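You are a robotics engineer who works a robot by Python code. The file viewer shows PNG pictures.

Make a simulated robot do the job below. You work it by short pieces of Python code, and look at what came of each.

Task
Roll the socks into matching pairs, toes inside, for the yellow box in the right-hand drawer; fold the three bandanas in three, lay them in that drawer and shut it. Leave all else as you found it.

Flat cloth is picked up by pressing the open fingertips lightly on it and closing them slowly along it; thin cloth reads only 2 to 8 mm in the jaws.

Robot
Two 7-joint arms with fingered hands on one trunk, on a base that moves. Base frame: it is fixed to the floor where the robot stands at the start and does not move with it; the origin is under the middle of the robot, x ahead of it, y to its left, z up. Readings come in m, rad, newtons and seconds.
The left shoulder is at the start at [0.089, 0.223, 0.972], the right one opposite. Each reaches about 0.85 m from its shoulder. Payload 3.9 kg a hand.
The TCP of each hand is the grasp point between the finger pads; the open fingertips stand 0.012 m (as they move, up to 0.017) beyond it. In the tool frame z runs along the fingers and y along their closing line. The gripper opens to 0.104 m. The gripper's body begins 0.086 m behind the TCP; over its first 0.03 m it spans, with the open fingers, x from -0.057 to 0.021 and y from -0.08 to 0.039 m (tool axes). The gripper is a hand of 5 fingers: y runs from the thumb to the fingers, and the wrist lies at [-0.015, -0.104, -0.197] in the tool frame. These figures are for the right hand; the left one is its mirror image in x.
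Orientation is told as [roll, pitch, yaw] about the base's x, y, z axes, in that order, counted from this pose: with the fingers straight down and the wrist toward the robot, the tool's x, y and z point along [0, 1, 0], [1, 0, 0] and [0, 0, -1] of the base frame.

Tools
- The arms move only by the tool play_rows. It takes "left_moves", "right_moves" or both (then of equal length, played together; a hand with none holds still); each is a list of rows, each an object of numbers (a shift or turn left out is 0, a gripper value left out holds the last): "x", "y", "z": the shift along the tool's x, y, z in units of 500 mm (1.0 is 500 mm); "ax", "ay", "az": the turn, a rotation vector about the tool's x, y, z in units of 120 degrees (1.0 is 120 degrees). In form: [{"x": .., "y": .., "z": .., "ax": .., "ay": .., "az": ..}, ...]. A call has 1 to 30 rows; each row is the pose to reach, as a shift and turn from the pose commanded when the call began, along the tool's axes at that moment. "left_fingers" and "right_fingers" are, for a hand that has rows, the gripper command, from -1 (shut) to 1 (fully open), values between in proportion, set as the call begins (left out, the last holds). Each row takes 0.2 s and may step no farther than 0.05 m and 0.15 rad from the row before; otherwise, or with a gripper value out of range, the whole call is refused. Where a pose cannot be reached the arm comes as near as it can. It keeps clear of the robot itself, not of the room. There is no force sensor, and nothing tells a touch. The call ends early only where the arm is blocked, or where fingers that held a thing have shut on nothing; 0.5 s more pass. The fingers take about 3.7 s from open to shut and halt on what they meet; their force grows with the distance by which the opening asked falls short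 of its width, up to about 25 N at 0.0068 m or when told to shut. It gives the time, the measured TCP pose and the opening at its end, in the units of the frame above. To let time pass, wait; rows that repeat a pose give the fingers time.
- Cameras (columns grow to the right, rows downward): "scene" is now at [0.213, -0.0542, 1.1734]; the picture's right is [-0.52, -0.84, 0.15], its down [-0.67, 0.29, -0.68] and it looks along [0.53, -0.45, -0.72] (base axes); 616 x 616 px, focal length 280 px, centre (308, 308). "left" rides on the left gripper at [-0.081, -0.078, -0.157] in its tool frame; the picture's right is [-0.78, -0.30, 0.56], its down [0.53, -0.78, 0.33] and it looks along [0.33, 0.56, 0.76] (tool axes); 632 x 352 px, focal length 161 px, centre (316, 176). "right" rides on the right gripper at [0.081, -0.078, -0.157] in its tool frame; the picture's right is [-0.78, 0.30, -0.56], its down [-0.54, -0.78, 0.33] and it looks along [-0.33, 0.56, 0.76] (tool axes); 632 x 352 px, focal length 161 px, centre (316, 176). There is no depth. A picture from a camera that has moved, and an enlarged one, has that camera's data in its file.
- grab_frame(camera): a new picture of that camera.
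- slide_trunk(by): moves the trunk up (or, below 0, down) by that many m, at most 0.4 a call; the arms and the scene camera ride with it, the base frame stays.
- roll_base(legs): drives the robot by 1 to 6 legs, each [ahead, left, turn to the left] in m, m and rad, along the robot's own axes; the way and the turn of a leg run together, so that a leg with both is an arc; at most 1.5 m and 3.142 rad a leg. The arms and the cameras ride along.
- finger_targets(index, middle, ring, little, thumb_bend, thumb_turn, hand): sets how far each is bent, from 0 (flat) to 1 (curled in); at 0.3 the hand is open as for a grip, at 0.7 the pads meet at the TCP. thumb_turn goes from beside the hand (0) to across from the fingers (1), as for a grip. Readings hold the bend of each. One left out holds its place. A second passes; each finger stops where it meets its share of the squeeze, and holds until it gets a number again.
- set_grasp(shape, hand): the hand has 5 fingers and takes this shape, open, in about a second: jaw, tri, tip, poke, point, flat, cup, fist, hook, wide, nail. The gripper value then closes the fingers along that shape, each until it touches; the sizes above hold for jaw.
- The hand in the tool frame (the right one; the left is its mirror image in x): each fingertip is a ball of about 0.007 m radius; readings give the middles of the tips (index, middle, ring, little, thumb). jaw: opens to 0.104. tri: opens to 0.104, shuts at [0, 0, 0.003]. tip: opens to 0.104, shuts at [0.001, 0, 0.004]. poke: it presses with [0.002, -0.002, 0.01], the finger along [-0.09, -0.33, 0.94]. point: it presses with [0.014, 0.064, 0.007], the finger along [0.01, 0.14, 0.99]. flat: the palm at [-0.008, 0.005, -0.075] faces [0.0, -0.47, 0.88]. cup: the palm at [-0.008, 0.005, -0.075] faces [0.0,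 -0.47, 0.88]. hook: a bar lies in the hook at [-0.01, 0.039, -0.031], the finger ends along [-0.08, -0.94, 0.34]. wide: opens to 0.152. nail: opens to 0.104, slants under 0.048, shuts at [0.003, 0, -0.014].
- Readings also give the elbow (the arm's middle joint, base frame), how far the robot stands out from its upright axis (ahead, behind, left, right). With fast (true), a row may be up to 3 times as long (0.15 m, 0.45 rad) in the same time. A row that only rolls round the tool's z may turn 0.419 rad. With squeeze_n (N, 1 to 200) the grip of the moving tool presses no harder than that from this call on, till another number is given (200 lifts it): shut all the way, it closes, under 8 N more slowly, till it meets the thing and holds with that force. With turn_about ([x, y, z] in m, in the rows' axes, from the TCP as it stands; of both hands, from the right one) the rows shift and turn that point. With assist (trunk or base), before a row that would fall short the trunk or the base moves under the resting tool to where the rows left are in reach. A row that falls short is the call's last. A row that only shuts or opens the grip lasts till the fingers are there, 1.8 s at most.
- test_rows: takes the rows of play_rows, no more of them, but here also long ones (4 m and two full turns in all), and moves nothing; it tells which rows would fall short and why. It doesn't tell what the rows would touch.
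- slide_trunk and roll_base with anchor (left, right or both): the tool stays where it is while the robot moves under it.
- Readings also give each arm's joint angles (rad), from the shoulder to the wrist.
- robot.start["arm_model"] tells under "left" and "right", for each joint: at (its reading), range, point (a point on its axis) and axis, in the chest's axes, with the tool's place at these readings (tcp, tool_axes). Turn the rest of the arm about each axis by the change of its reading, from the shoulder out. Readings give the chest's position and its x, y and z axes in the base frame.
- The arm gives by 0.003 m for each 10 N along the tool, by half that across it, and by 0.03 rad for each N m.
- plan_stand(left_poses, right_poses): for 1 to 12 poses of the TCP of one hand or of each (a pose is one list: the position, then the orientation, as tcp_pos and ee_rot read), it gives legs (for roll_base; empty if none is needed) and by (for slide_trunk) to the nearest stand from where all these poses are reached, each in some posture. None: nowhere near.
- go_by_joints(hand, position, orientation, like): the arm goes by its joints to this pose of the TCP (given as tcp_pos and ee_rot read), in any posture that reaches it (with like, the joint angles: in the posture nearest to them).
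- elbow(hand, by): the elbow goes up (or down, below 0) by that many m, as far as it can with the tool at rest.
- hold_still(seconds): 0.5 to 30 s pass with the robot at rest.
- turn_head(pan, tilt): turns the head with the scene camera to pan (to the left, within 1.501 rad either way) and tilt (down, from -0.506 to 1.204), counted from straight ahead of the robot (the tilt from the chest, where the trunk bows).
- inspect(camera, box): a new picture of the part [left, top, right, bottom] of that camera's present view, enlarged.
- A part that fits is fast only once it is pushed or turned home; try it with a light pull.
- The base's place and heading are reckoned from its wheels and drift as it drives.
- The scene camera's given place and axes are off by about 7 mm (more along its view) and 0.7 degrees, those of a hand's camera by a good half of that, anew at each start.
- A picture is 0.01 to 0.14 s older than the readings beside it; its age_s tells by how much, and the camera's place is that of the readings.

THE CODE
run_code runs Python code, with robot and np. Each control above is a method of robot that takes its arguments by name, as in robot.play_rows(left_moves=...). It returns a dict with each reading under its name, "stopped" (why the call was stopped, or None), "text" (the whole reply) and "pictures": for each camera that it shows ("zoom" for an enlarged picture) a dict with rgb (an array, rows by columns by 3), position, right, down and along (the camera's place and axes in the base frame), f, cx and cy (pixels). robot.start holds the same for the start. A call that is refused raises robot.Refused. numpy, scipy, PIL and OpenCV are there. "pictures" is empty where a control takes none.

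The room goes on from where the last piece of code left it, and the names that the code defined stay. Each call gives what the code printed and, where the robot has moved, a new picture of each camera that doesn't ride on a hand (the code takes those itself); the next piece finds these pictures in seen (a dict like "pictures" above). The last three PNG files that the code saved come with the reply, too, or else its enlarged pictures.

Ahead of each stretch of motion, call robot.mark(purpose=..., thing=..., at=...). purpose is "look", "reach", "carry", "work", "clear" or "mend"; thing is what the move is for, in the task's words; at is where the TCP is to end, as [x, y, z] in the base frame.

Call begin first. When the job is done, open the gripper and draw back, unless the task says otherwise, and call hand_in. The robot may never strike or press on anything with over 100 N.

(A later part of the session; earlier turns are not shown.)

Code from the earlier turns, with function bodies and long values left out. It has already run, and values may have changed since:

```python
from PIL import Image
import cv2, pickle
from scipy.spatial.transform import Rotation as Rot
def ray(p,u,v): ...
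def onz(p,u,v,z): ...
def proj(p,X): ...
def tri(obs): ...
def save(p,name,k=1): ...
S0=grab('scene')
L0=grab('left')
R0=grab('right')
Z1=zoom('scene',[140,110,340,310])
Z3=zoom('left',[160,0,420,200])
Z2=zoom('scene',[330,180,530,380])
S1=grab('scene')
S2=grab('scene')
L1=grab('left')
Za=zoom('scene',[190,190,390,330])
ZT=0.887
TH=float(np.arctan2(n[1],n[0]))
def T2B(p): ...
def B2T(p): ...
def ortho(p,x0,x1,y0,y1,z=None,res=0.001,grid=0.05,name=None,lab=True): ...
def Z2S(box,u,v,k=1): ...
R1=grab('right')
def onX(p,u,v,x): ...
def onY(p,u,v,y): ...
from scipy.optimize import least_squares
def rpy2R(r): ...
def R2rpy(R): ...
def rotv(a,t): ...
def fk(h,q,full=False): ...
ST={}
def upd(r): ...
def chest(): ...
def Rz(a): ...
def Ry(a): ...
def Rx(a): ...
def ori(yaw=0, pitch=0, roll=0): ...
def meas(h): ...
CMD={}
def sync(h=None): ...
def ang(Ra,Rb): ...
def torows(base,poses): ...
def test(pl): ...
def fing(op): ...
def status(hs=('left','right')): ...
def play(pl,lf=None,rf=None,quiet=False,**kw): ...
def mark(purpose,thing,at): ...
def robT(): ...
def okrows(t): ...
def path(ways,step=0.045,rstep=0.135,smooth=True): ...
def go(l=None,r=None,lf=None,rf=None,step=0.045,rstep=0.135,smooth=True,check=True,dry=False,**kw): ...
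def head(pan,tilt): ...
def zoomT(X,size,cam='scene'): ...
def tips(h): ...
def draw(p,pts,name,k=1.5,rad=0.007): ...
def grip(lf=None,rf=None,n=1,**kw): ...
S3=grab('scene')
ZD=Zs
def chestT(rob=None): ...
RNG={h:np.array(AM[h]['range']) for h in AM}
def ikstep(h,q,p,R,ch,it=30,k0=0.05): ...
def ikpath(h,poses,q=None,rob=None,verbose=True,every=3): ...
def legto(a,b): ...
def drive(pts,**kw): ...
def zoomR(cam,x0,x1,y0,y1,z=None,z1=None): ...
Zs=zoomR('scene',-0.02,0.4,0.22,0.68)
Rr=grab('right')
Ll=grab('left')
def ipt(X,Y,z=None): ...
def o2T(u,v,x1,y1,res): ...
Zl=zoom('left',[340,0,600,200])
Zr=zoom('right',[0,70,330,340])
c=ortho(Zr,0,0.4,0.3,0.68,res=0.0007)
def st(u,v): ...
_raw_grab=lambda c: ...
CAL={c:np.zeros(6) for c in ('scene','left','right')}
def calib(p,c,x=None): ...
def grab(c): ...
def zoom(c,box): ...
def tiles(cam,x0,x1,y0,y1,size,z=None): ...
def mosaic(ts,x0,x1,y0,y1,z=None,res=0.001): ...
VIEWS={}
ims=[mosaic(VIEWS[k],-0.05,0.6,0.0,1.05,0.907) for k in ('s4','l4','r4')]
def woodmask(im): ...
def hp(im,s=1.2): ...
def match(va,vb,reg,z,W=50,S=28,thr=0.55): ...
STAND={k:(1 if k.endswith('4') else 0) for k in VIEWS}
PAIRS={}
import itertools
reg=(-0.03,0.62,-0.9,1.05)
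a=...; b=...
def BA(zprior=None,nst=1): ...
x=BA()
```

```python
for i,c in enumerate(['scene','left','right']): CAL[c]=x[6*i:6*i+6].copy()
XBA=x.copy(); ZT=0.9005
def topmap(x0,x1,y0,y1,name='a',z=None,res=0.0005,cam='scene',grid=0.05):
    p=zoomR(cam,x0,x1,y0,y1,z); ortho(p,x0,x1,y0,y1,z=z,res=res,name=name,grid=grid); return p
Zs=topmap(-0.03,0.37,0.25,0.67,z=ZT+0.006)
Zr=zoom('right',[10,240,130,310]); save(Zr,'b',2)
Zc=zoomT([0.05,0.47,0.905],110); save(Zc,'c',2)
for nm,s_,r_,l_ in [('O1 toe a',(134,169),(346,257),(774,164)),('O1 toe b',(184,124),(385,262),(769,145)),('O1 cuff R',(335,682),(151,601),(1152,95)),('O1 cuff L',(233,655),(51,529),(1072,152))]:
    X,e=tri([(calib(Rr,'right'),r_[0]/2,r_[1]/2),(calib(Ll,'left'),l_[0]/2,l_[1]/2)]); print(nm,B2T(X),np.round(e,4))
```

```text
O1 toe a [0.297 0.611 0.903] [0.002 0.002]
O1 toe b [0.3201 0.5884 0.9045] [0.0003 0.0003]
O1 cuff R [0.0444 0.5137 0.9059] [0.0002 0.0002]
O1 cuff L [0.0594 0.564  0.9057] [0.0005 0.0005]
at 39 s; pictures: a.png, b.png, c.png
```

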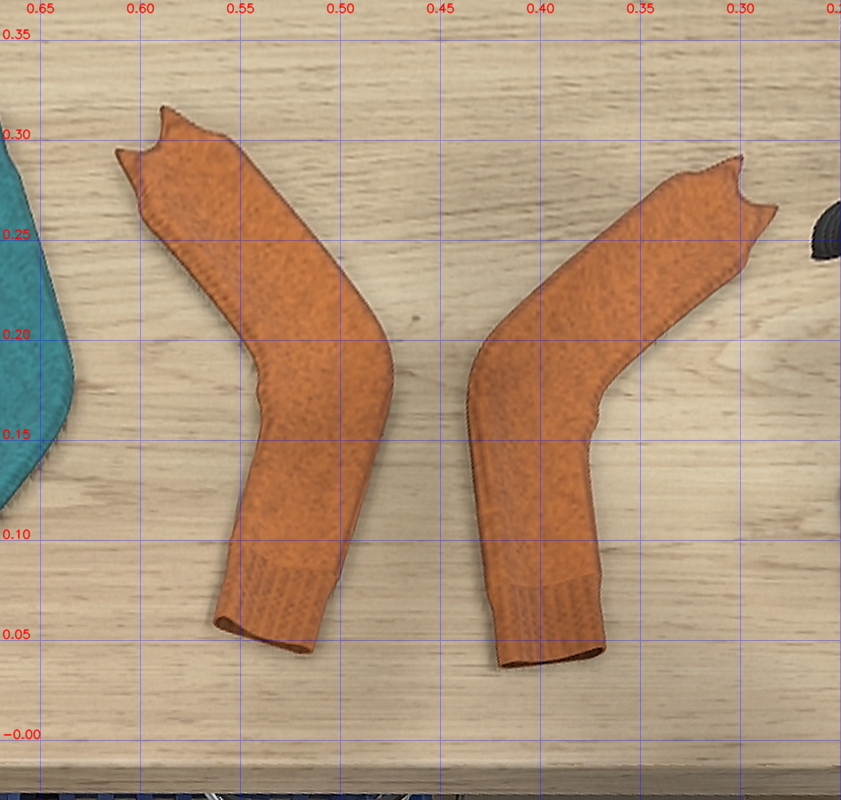

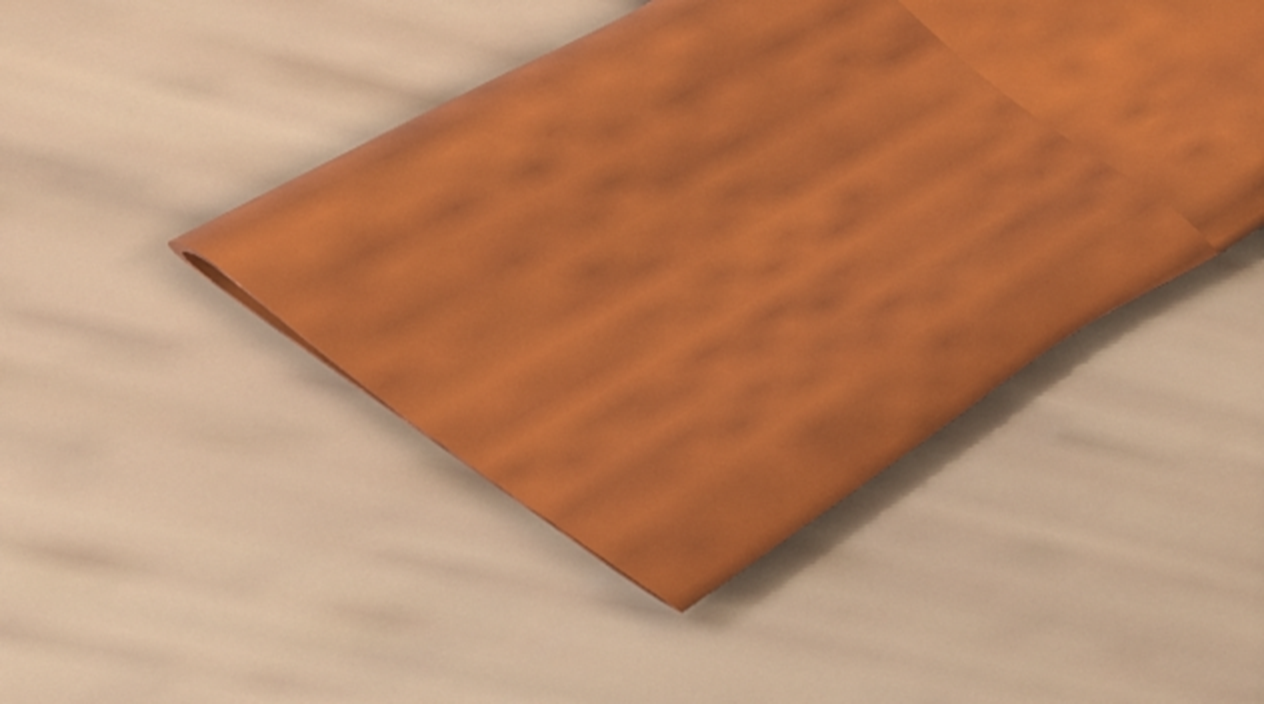

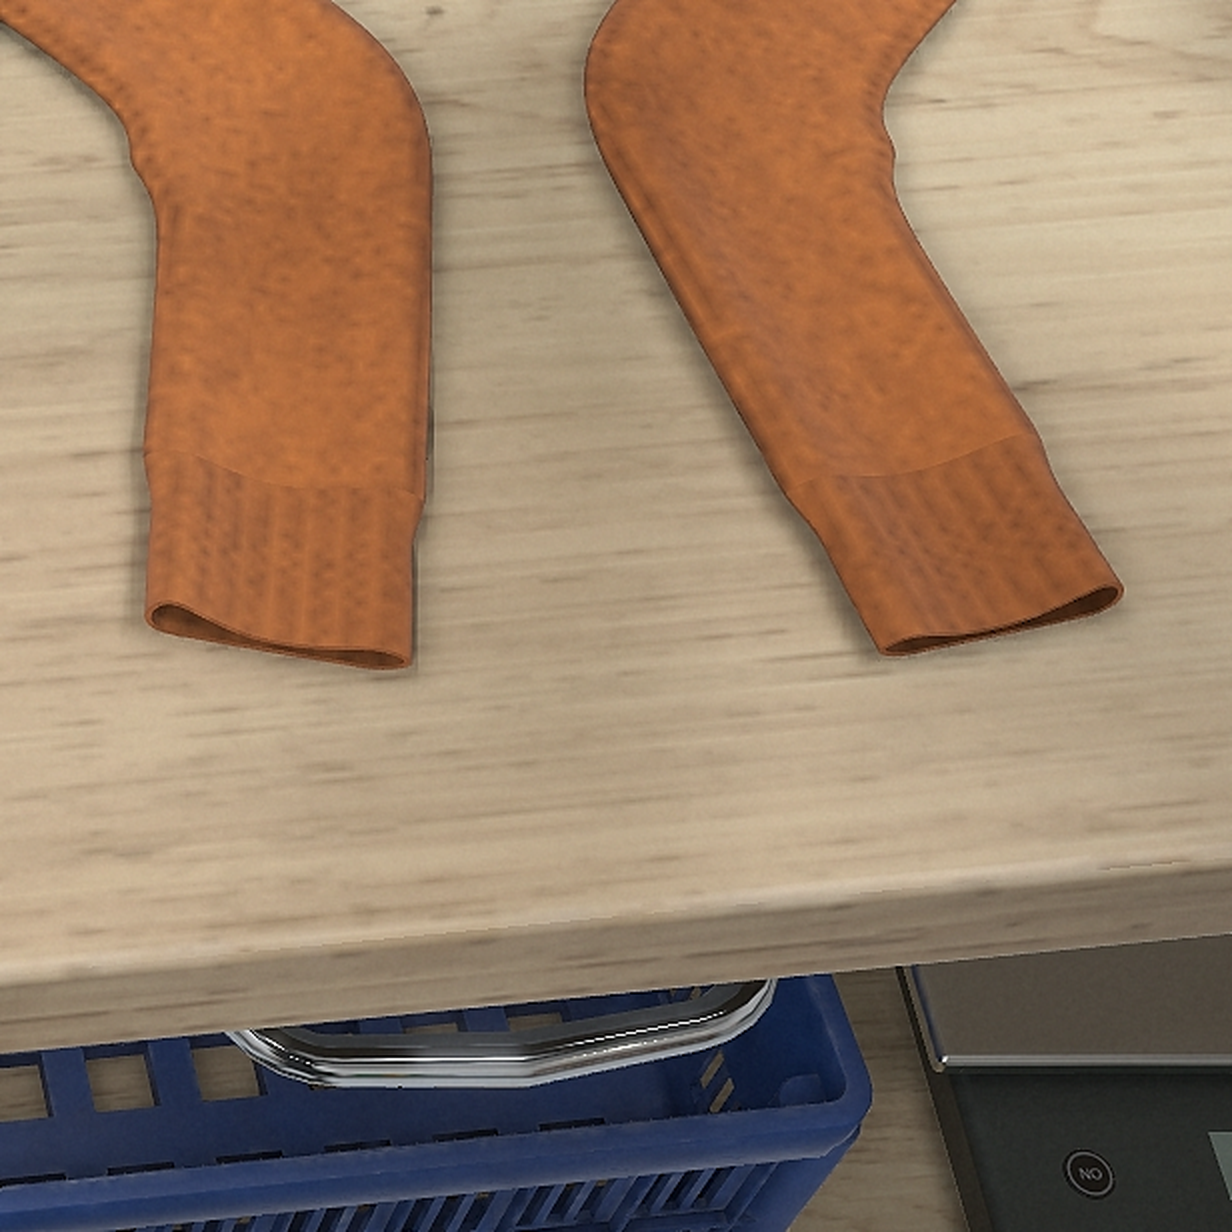

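```python
print(ST['right_fingertips'],ST['right_bend'],ST['right_opening'])
def rollpath(Ra,Rb,sgn,n=4):
    # intermediate orientations from Ra to Rb going the way round given by sgn about the mean flange axis
    rv=Rot.from_matrix(Rb@Ra.T).as_rotvec(); th=np.linalg.norm(rv); ax=rv/th
    fl=Ra@np.array([0,0.6018,0.7986])
    if np.sign(ax@fl)!=sgn: ax=-ax; th=2*np.pi-th
    return [rotv(ax,th*(i+1)/n)@Ra for i in range(n)]
for sgn in (1,-1):
  for q0 in (None,[0.6,0.9,-0.5,2.0,1.2,-0.8,0.3]):
    Rg=ori(5,0); Rl=ori(-14.6+180,60)
    mids=rollpath(ori(5,-25),ori(165,80),sgn,4)
    W=[([0.05,0.39,0.97],Rg),([0.055,0.39,0.915],Rg),([0.09,0.39,1.03],ori(5,-15)),([0.17,0.38,1.2],ori(5,-25))]+[([0.19+0.025*i,0.41+0.05*i,1.22],m) for i,m in enumerate(mids)]+[([0.2,0.56,1.06],ori(165,70)),([0.06,0.539,0.94],Rl)]
    pl=path({'right':W}); print('sgn',sgn); print(ikpath('right',pl['right'],q=q0,every=6)[1])
```

```text
[[0.0064, 0.0302, 0.0043], [-0.0108, 0.028, 0.0046], [-0.0276, 0.0295, 0.0005], [-0.0421, 0.0322, -0.0121], [-0.0015, -0.0311, 0.002]] [0.52, 0.53, 0.53, 0.52, 0.54, 1.0] 0.0436
sgn 1
0 [0.106 0.382 1.05 ] [-0.47  1.74  0.28  2.29  0.67 -0.79  1.24] err 0.000 0.000 elbow [-0.27  0.17  1.29] d 0.30
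6 [0.084 0.39  1.011] [-0.41  1.77  0.06  2.32  0.53 -0.69  1.33] err 0.000 0.000 elbow [-0.27  0.17  1.3 ] d 0.29
12 [0.176 0.382 1.207] [-0.19  2.02  0.25  2.1   0.98 -0.58  1.33] err 0.000 0.000 elbow [-0.26  0.2   1.39] d 0.35
18 [0.194 0.417 1.22 ] [-0.53  1.99  0.64  2.18  0.76 -0.94  2.3 ] err 0.000 0.000 elbow [-0.22  0.2   1.36] d 0.33
24 [0.218 0.466 1.22 ] [-1.12  2.13  1.35  2.16  0.76 -1.42  2.97] err 0.019 0.096 elbow [-0.14  0.23  1.32] d 0.33
30 [0.242 0.514 1.22 ] [-1.12  2.54  1.88  2.19  0.58 -1.98  2.97] err 0.268 0.963 elbow [-0.06  0.32  1.37] d 0.33
36 [0.263 0.56  1.215] [-1.12  2.54  2.54  0.5  -2.35 -1.98  0.11] err 0.632 2.613 elbow [-0.07  0.32  1.38] d 0.62
42 [0.133 0.552 0.988] [-0.73  2.54  0.19  1.65 -2.83 -1.08 -1.83] err 0.125 1.936 elbow [-0.11  0.31  1.43] d 0.46
44 [0.06  0.539 0.94 ] [-1.03  2.54  0.43  2.32 -2.33  0.75 -2.97] err 0.082 1.119 elbow [-0.07  0.31  1.37] d 0.29
1.4436635974125376
sgn 1
0 [0.106 0.382 1.05 ] [ 0.18  1.33 -0.17  2.29  0.76 -1.07  0.84] err 0.000 0.000 elbow [-0.28  0.18  1.17] d 0.30
6 [0.084 0.39  1.011] [-0.06  1.41 -0.11  2.32  0.7  -0.91  0.89] err 0.000 0.000 elbow [-0.29  0.17  1.19] d 0.29
12 [0.176 0.382 1.207] [ 0.79  1.14 -0.28  2.1   0.93 -1.27  0.74] err 0.000 0.000 elbow [-0.2   0.2   1.16] d 0.35
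18 [0.194 0.417 1.22 ] [ 0.84  0.97 -0.34  2.18  0.62 -1.51  1.61] err 0.000 0.000 elbow [-0.16  0.23  1.13] d 0.33
24 [0.218 0.466 1.22 ] [ 1.02  0.76 -0.61  2.16  0.41 -1.81  2.51] err 0.000 0.000 elbow [-0.09  0.28  1.13] d 0.33
30 [0.242 0.514 1.22 ] [ 0.85 -0.27 -0.05  1.97 -0.59 -1.92  2.37] err 0.000 0.000 elbow [-0.06  0.58  1.05] d 0.38
36 [0.263 0.56  1.215] [ 0.99 -0.37  0.07  1.72 -0.72 -1.92  2.97] err 0.062 0.175 elbow [-0.04  0.61  1.09] d 0.44
42 [0.133 0.552 0.988] [ 0.27 -0.37 -0.07  2.12 -0.65 -1.86  2.97] err 0.044 0.216 elbow [-0.21  0.61  0.96] d 0.34
44 [0.06  0.539 0.94 ] [ 0.01 -0.37 -0.1   2.29 -0.61 -1.85  2.97] err 0.031 0.193 elbow [-0.29  0.61  0.94] d 0.30
0.12141990455611384
sgn -1
0 [0.107 0.382 1.05 ] [-0.47  1.74  0.28  2.29  0.67 -0.79  1.24] err 0.000 0.000 elbow [-0.27  0.17  1.29] d 0.30
6 [0.083 0.39  1.01 ] [-0.42  1.78  0.06  2.32  0.52 -0.68  1.33] err 0.000 0.000 elbow [-0.26  0.17  1.3 ] d 0.29
12 [0.176 0.382 1.208] [-0.17  2.18  0.16  2.06  1.14 -0.41  0.97] err 0.000 0.000 elbow [-0.26  0.23  1.43] d 0.36
18 [0.198 0.424 1.22 ] [-0.43  2.26  0.55  1.94  1.52 -0.61 -0.05] err 0.000 0.000 elbow [-0.2   0.25  1.44] d 0.39
24 [0.225 0.48  1.22 ] [-0.78  2.39  0.99  1.84  1.47 -0.98 -0.7 ] err 0.000 0.000 elbow [-0.12  0.28  1.41] d 0.41
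30 [0.255 0.541 1.22 ] [-1.09  2.54  1.34  1.74  1.27 -1.35 -1.34] err 0.016 0.032 elbow [-0.06  0.32  1.37] d 0.44
36 [0.216 0.56  1.09 ] [-1.12  2.54  1.09  1.92  1.18 -1.25 -1.39] err 0.046 0.100 elbow [-0.05  0.32  1.36] d 0.40
41 [0.06  0.539 0.94 ] [-1.12  2.54  0.73  2.31  0.92 -1.09 -0.88] err 0.063 0.162 elbow [-0.05  0.32  1.35] d 0.29
0.11119613220232924
sgn -1
0 [0.107 0.382 1.05 ] [ 0.18  1.33 -0.17  2.29  0.76 -1.07  0.84] err 0.000 0.000 elbow [-0.28  0.18  1.17] d 0.30
6 [0.083 0.39  1.01 ] [-0.06  1.41 -0.11  2.32  0.7  -0.91  0.89] err 0.000 0.000 elbow [-0.29  0.17  1.19] d 0.29
12 [0.176 0.382 1.208] [ 0.91  1.14 -0.37  2.06  1.02 -1.29  0.38] err 0.000 0.000 elbow [-0.19  0.2   1.17] d 0.36
18 [0.198 0.424 1.22 ] [ 1.3   0.97 -0.74  1.94  1.09 -1.46 -0.31] err 0.000 0.000 elbow [-0.12  0.23  1.21] d 0.39
24 [0.225 0.48  1.22 ] [ 1.61  0.8  -1.15  1.84  1.11 -1.53 -0.87] err 0.000 0.000 elbow [-0.07  0.27  1.26] d 0.41
30 [0.255 0.541 1.22 ] [ 1.84  0.59 -1.53  1.74  1.14 -1.52 -1.41] err 0.000 0.000 elbow [-0.04  0.33  1.32] d 0.44
36 [0.216 0.56  1.09 ] [ 1.75  0.58 -1.76  1.9   1.06 -1.45 -1.5 ] err 0.000 0.000 elbow [-0.03  0.33  1.29] d 0.40
41 [0.06  0.539 0.94 ] [ 1.44  0.73 -1.88  2.29  0.84 -1.48 -1.21] err 0.000 0.000 elbow [-0.06  0.29  1.2 ] d 0.30
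2.052625358015794e-06
at 39 s; pictures: none, as the robot has not moved
```

```python
def swivel(h,q):
    pts=fk(h,q,True)[2]; s,e,w=pts[1],pts[3],pts[5]; u=(w-s)/np.linalg.norm(w-s)
    dn=np.array([0,0,-1.]); dn=dn-u*(u@dn); dn/=np.linalg.norm(dn); out=np.cross(u,dn); 
    if h=='right': out=-out
    v=e-s; return np.degrees(np.arctan2(v@out,v@dn))
def iksw(h,p,R,sw,seed=None,rob=None):
    cp,cR=chestT(rob); pc=cR.T@(np.array(p)-cp); Rc=cR.T@R
    seeds=[seed] if seed is not None else ([[0.5,0.9,-0.6,2.0,0.8,-1.0,0.5]] if h=='right' else [[0.6,0.9,-0.6,2.0,-0.8,1.0,-0.5]])
    best=None
    for s in seeds:
        def f(q):
            P,Rt=fk(h,q); return np.r_[P-pc,0.3*Rot.from_matrix(Rc@Rt.T).as_rotvec(),0.0005*(swivel(h,q)-sw)]
        r=least_squares(f,np.clip(s,RNG[h][:,0]+0.04,RNG[h][:,1]-0.04),bounds=(RNG[h][:,0]+0.03,RNG[h][:,1]-0.03))
        if best is None or r.cost<best.cost: best=r
    return best.x,float(np.linalg.norm(best.fun[:6]))
def byjoints(h,p,R,like=None):
    kw=dict(hand=h,position=[float(v) for v in T2B(np.array(p,float))],orientation=[float(v) for v in R2rpy(Rz(TH)@R)])
    if like is not None: kw['like']=[float(v) for v in like]
    r=upd(robot.go_by_joints(**kw)); CMD[h]=(np.array(p,float),R); status([h])
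    if r['stopped']: print(r['text']); sync(h); raise RuntimeError('stopped')
print('now',swivel('right',ST['right_joint angles']),swivel('left',ST['left_joint angles']))
for sw in (40,55,70): print(sw,iksw('right',[0.057,0.397,0.96],ori(5,-5),sw))
for sw in (40,55,70): print(sw,iksw('left',[0.1,0.88,0.96],ori(0,-5),sw))
```

```text
now 107.28674600547339 92.182755705646
40 (array([-0.0577,  0.6513,  0.1823,  2.3077,  0.6415, -1.4653,  0.2336]), 1.6863161698614478e-14)
55 (array([-0.1007,  0.8794,  0.0872,  2.3077,  0.693 , -1.3119,  0.4306]), 5.695315477252084e-13)
70 (array([-0.1136,  1.1094, -0.027 ,  2.3077,  0.7136, -1.1516,  0.63  ]), 1.5068283002235236e-11)
40 (array([ 0.4924,  0.6374, -0.6702,  2.2591, -2.8323,  1.6453, -2.2674]), 0.0014912145892458616)
55 (array([ 0.5856,  0.7183, -0.7963,  2.2605, -2.7893,  1.6072, -2.1525]), 5.909270635996543e-12)
70 (array([ 0.8483,  0.8508, -1.1123,  2.2604, -2.6976,  1.512 , -1.9274]), 1.1680339409779532e-14)
at 39 s; pictures: none, as the robot has not moved
```

```python
Rg=ori(5,-5)
mark('reach','orange sock (right one), cuff',[0.057,0.398,0.912])
q,_=iksw('right',[0.057,0.398,0.955],Rg,55)
byjoints('right',[0.057,0.398,0.955],Rg,q)
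go(r=[([0.057,0.398,0.925],Rg,0.015),([0.057,0.398,0.912],Rg,0.007)],rf=0.03)
print(B2T(tips('right')),ST['right_fingertips'])
Zc=zoomT([0.06,0.4,0.91],90); save(Zc,'a',1.5)
Zr=zoom('right',[200,130,400,260]); save(Zr,'b',2)
```

```text
right T [0.0564 0.3984 0.955 ] err [-0.6  0.4  0. ] ang 0.004 open 0.0436 q [-0.108, 0.88, 0.075, 2.314, 0.674, -1.304, 0.442]
t 42.0 stopped None
right T [0.0565 0.3979 0.9146] err [-0.5 -0.1  2.6] ang 0.005 open 0.0284 q [-0.175, 0.829, 0.037, 2.251, 0.59, -1.194, 0.405]
t 43.1 stopped None
[[0.0784 0.4058 0.9128]
 [0.08   0.3887 0.9124]
 [0.082  0.3723 0.9163]
 [0.0836 0.3589 0.9291]
 [0.0345 0.3963 0.9095]] [[0.006, 0.0222, 0.0038], [-0.0111, 0.0223, 0.0043], [-0.0277, 0.0232, 0.0005], [-0.0412, 0.0248, -0.0122], [0.0004, -0.0224, 0.0031]]
at 43 s; pictures: scene, a.png, b.png
```

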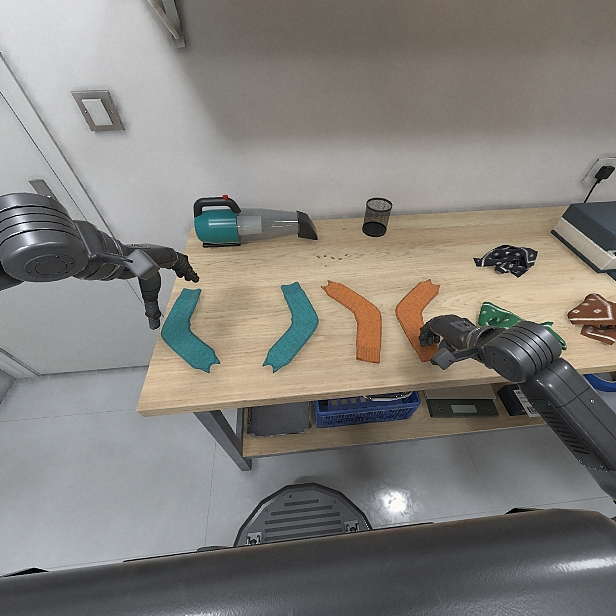

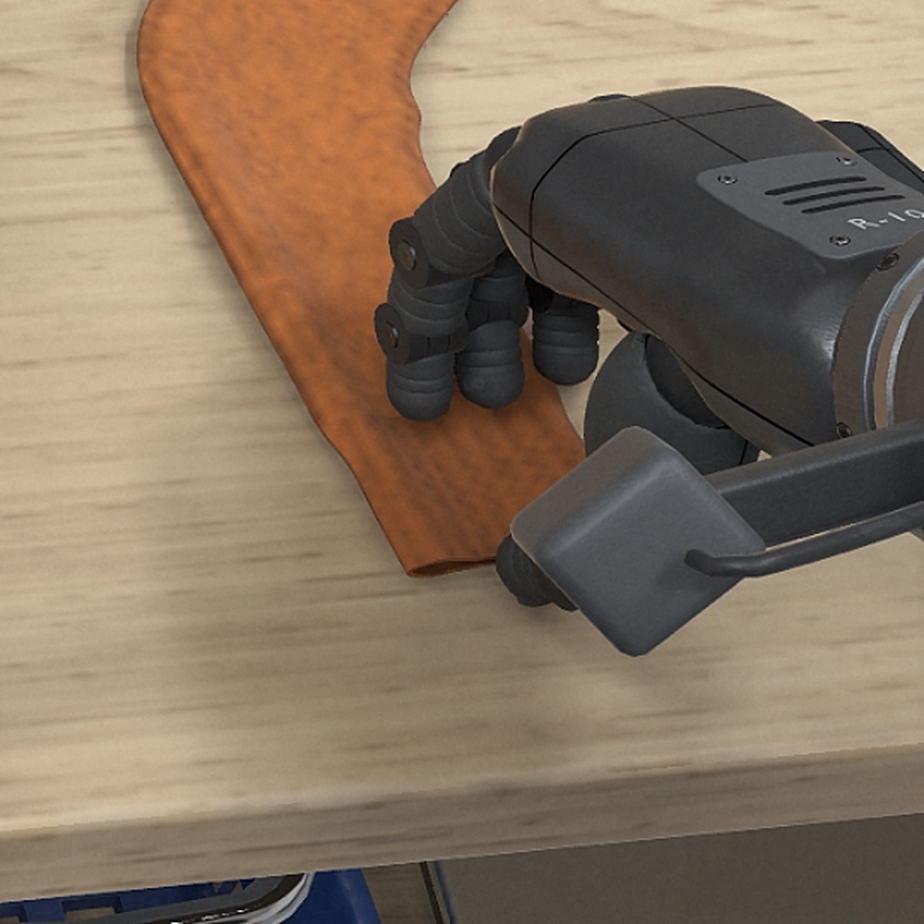

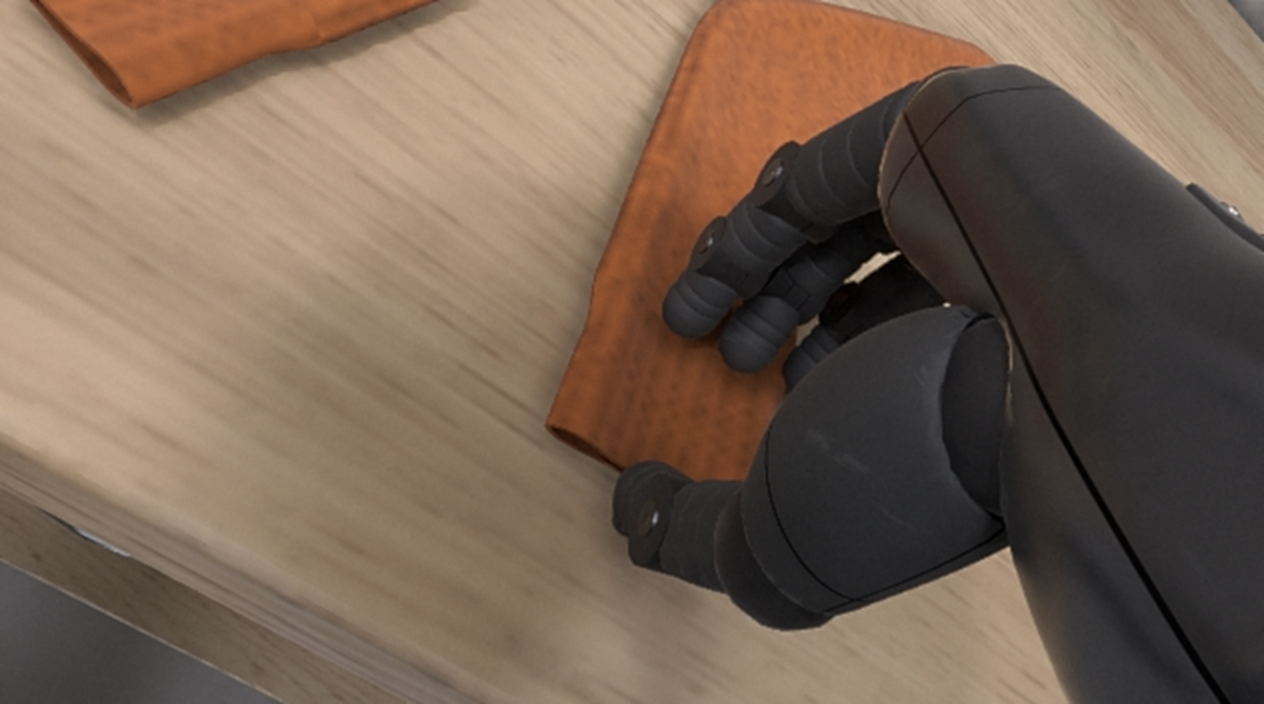

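```python
def pinch(h,dz=0.002,op=0,n=6,**kw):
    p,R=CMD[h]; pl={h:[(p-np.array([0,0,dz*min(1,(i+1)/(n-1))]),R) for i in range(n)]}
    return play(pl,**{('lf' if h=='left' else 'rf'):op},**kw)
pinch('right',0.002)
print(B2T(tips('right')),ST['right_fingertips'],ST['right_bend'])
Zr=zoom('right',[200,130,400,260]); save(Zr,'a',2)
mark('carry','orange sock (right one)',[0.06,0.539,0.93])
go(r=[([0.065,0.398,0.94],Rg,0.015),([0.085,0.395,0.99],ori(5,-12),0.03)])
Zc=zoomT([0.1,0.4,0.95],140); save(Zc,'b',1.5)
Zr=zoom('right',[160,80,440,290]); save(Zr,'c',2)
```

```text
right T [0.0571 0.3986 0.9133] err [0.1 0.6 3.3] ang 0.007 open 0.0 q [-0.176, 0.826, 0.033, 2.25, 0.583, -1.189, 0.405]
t 46.0 stopped None
[[0.0572 0.405  0.9109]
 [0.0619 0.3852 0.9082]
 [0.0596 0.3707 0.9137]
 [0.0616 0.3569 0.9258]
 [0.0563 0.3957 0.9113]] [[0.0064, 0.0005, 0.0024], [-0.0138, 0.0031, 0.0055], [-0.028, 0.0001, -0.0003], [-0.042, 0.002, -0.0122], [-0.0028, -0.0012, 0.0019]] [0.71, 0.71, 0.72, 0.72, 0.7, 1.0]
right T [0.085  0.3947 0.9907] err [ 0.  -0.3  0.7] ang 0.003 open 0.0 q [-0.047, 0.88, 0.105, 2.306, 0.679, -1.253, 0.431]
t 47.3 stopped None
at 47 s; pictures: scene, a.png, b.png, c.png
```

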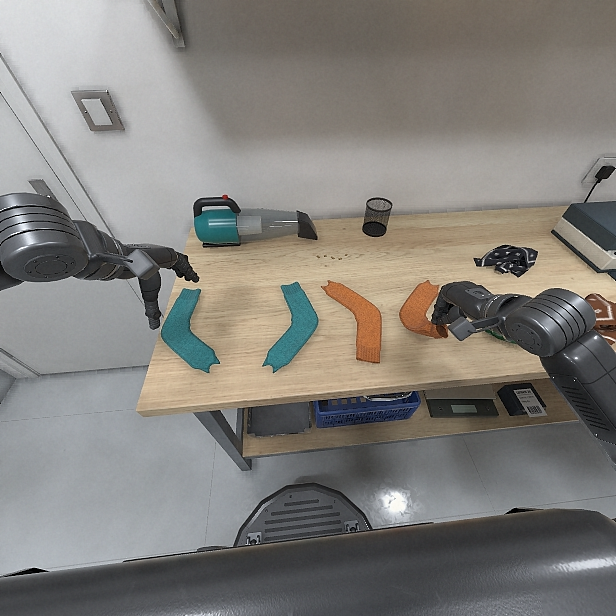

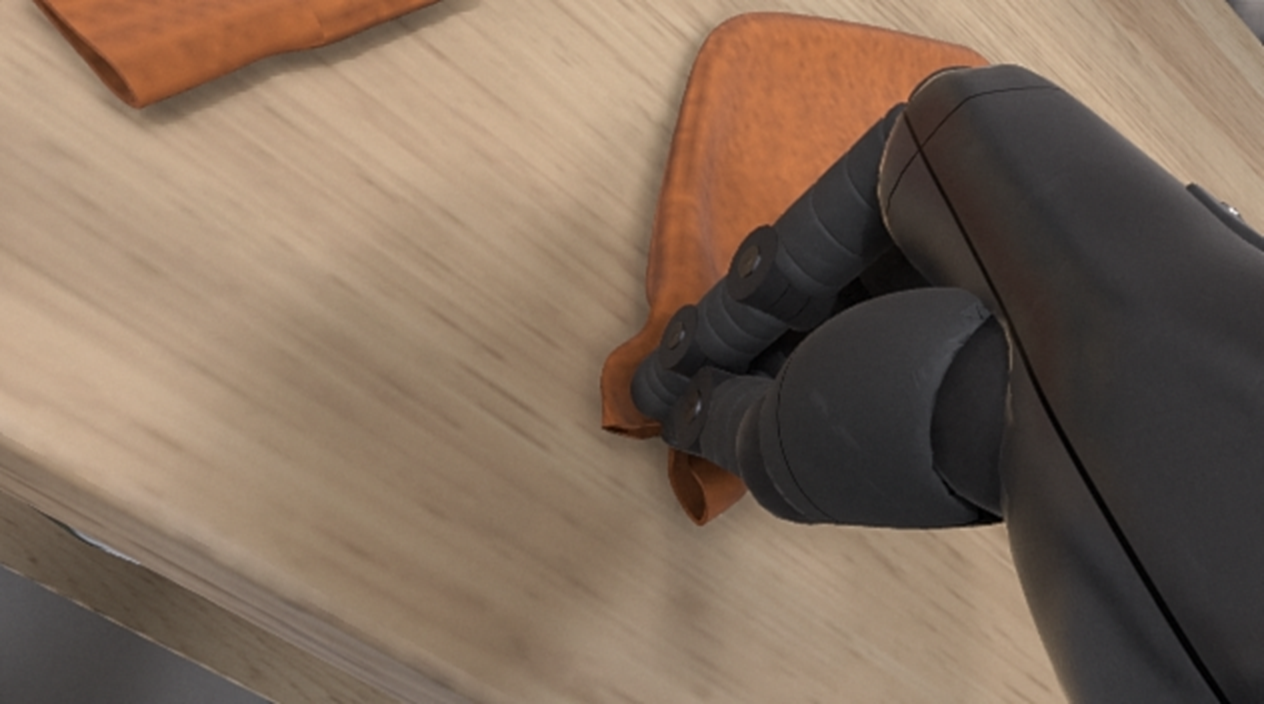

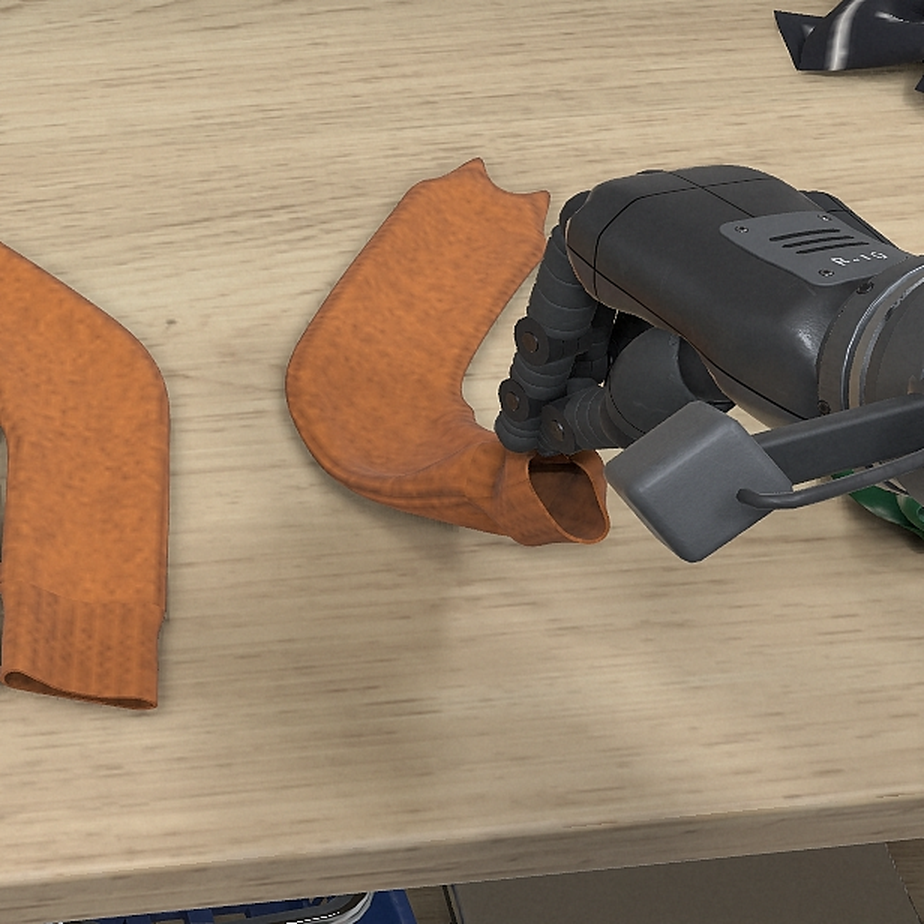

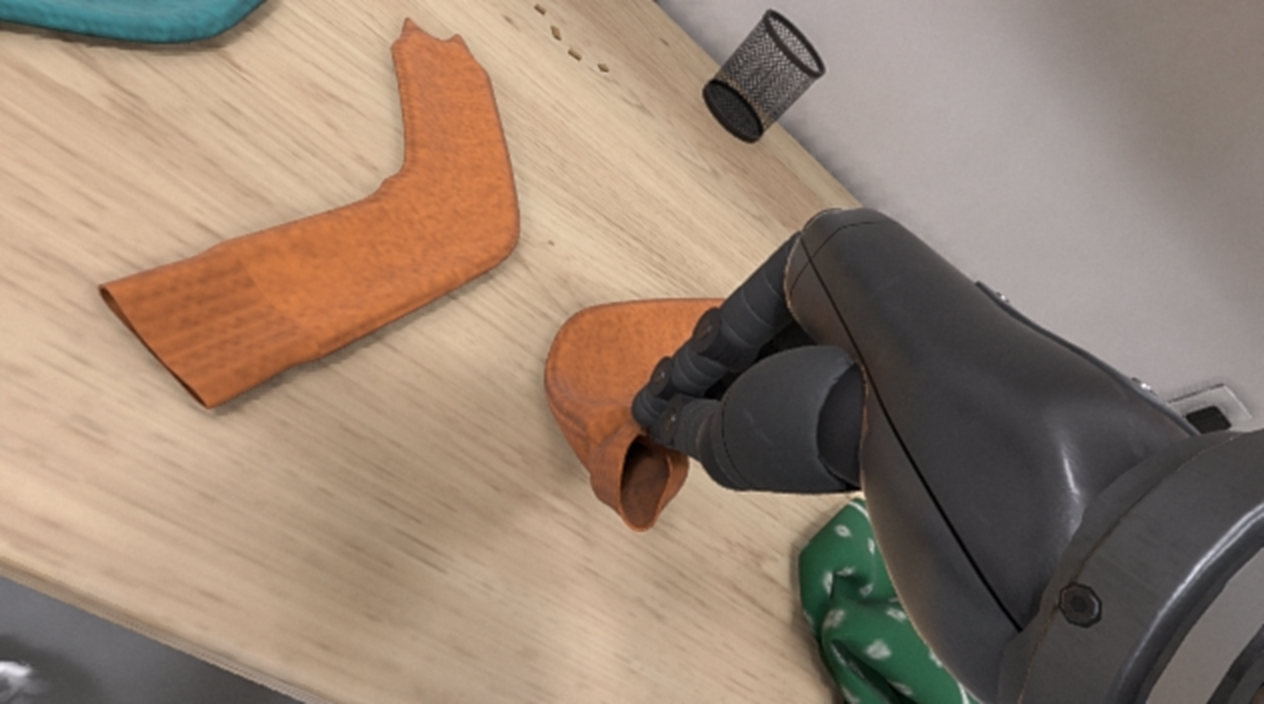

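```python
mids=rollpath(ori(5,-25),ori(165,80),-1,4)
W=[([0.125,0.39,1.1],ori(5,-20)),([0.19,0.385,1.205],ori(5,-25))]+[([0.205+0.02*i,0.42+0.047*i,1.225],m) for i,m in enumerate(mids)]
go(r=W,step=0.035,rstep=0.14)
S5=grab('scene')
Zc=zoomT([0.27,0.56,1.06],220); save(Zc,'a',1.5)
Ll=grab('left'); save(Ll,'b',2)
Rr=grab('right'); save(Rr,'c',2)
```

```text
right T [0.2652 0.5607 1.225 ] err [ 0.2 -0.3  0. ] ang 0.005 open 0.0 q [1.611, 0.487, -1.241, 1.724, 0.885, -1.775, -1.841]
t 54.1 stopped None
at 54 s; pictures: scene, a.png, b.png, c.png
```

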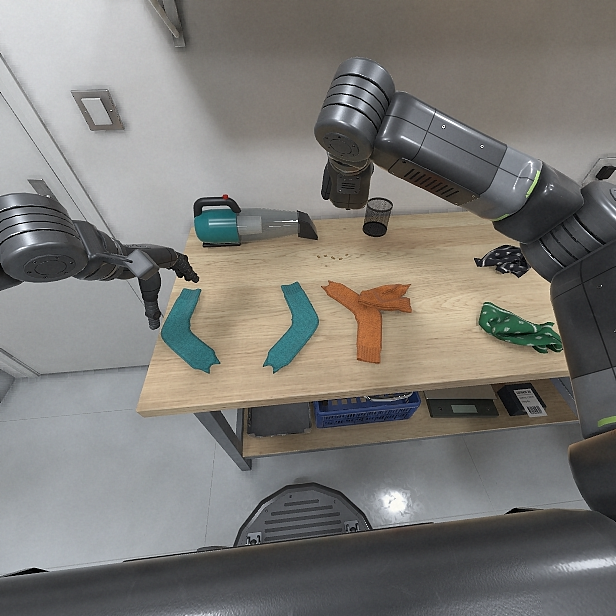

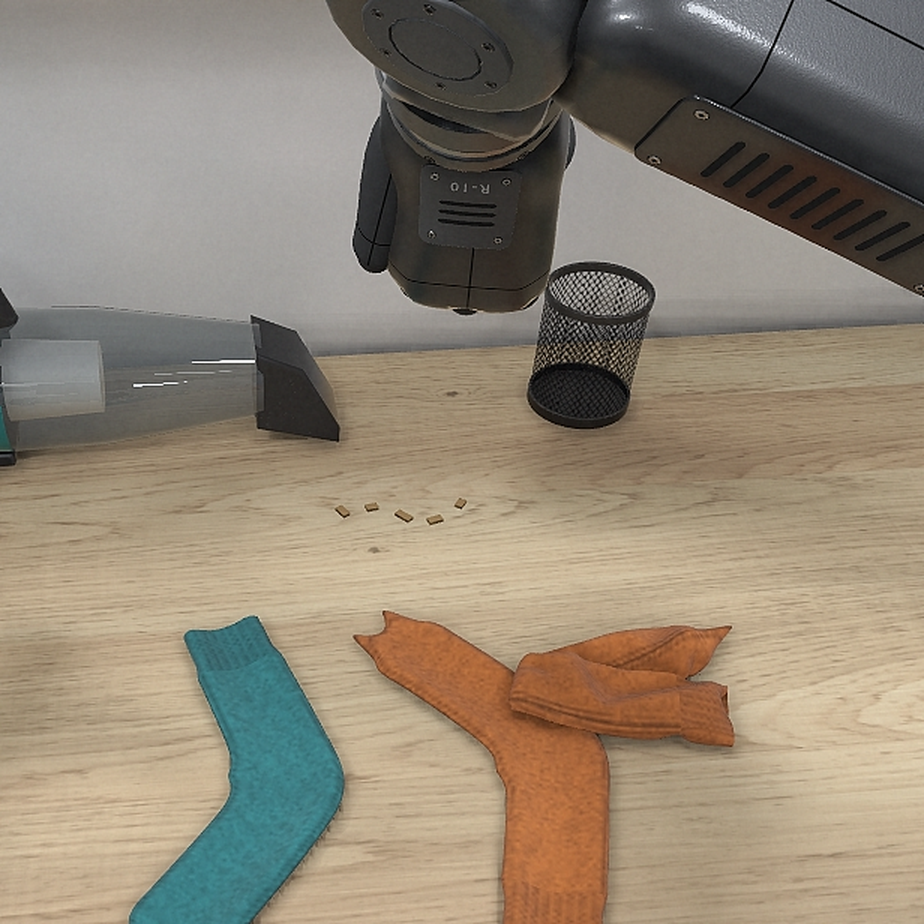

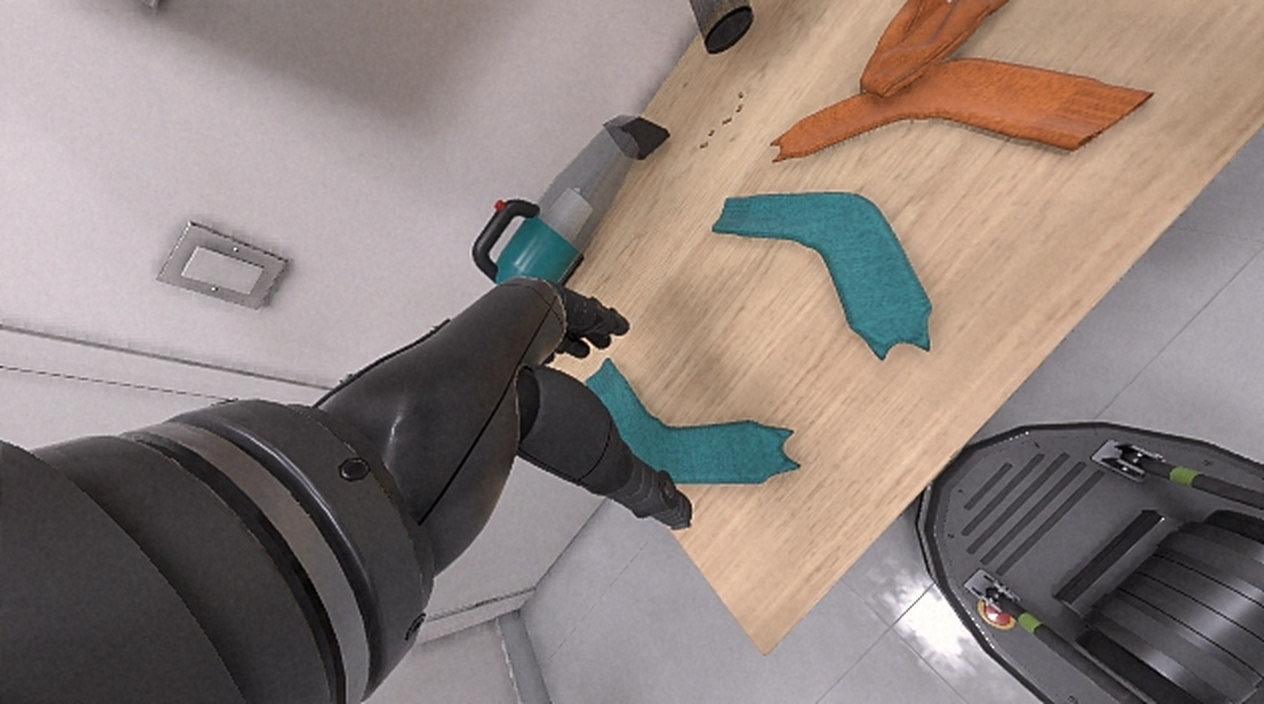

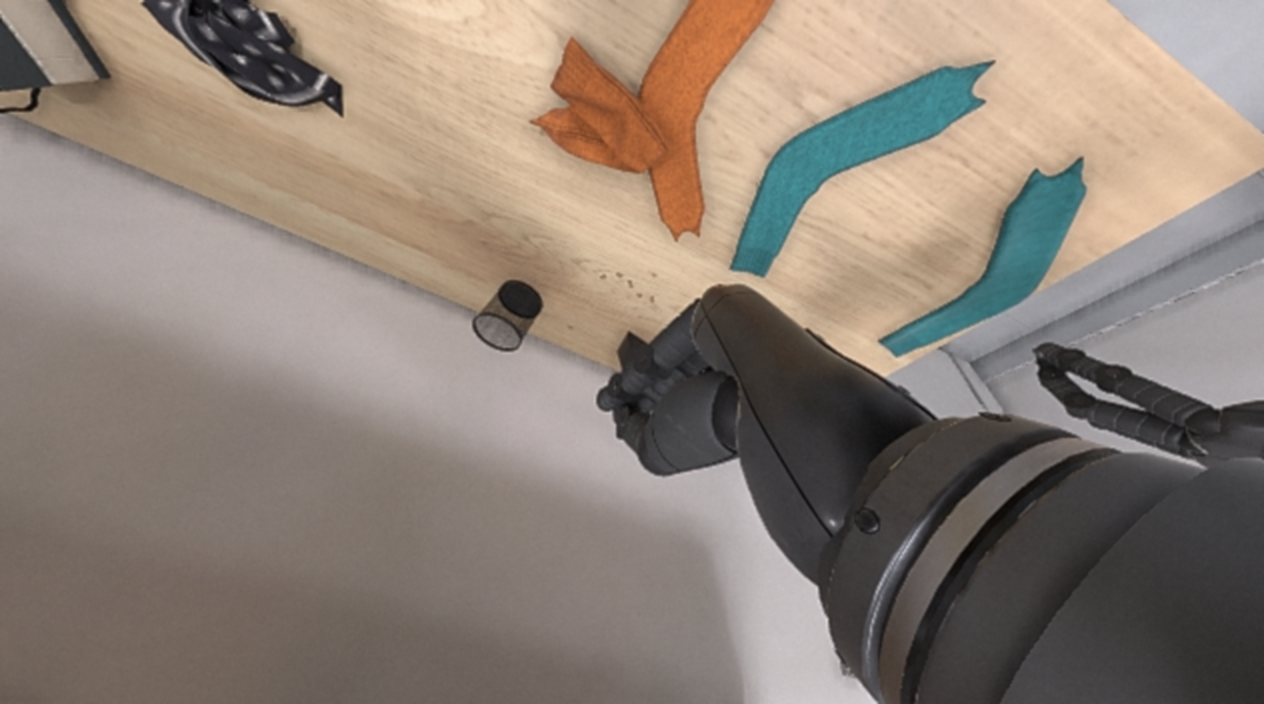

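```python
print(ST['right_fingertips'],ST['right_bend'])
Zs=topmap(0.0,0.36,0.3,0.66,z=ZT+0.008,res=0.0004)
Zc=zoomT([0.24,0.45,0.91],75); save(Zc,'b',1.5)
Zr=zoomR('right',0.17,0.32,0.35,0.56); save(Zr,'c',2)
```

```text
[[0.009, 0.0004, 0.0042], [-0.0117, 0.0036, 0.005], [-0.0284, 0.0036, 0.0001], [-0.0415, 0.0044, -0.0123], [-0.0027, -0.0025, -0.0003]] [0.7, 0.7, 0.71, 0.71, 0.66, 1.0]
at 54 s; pictures: a.png, b.png, c.png
```

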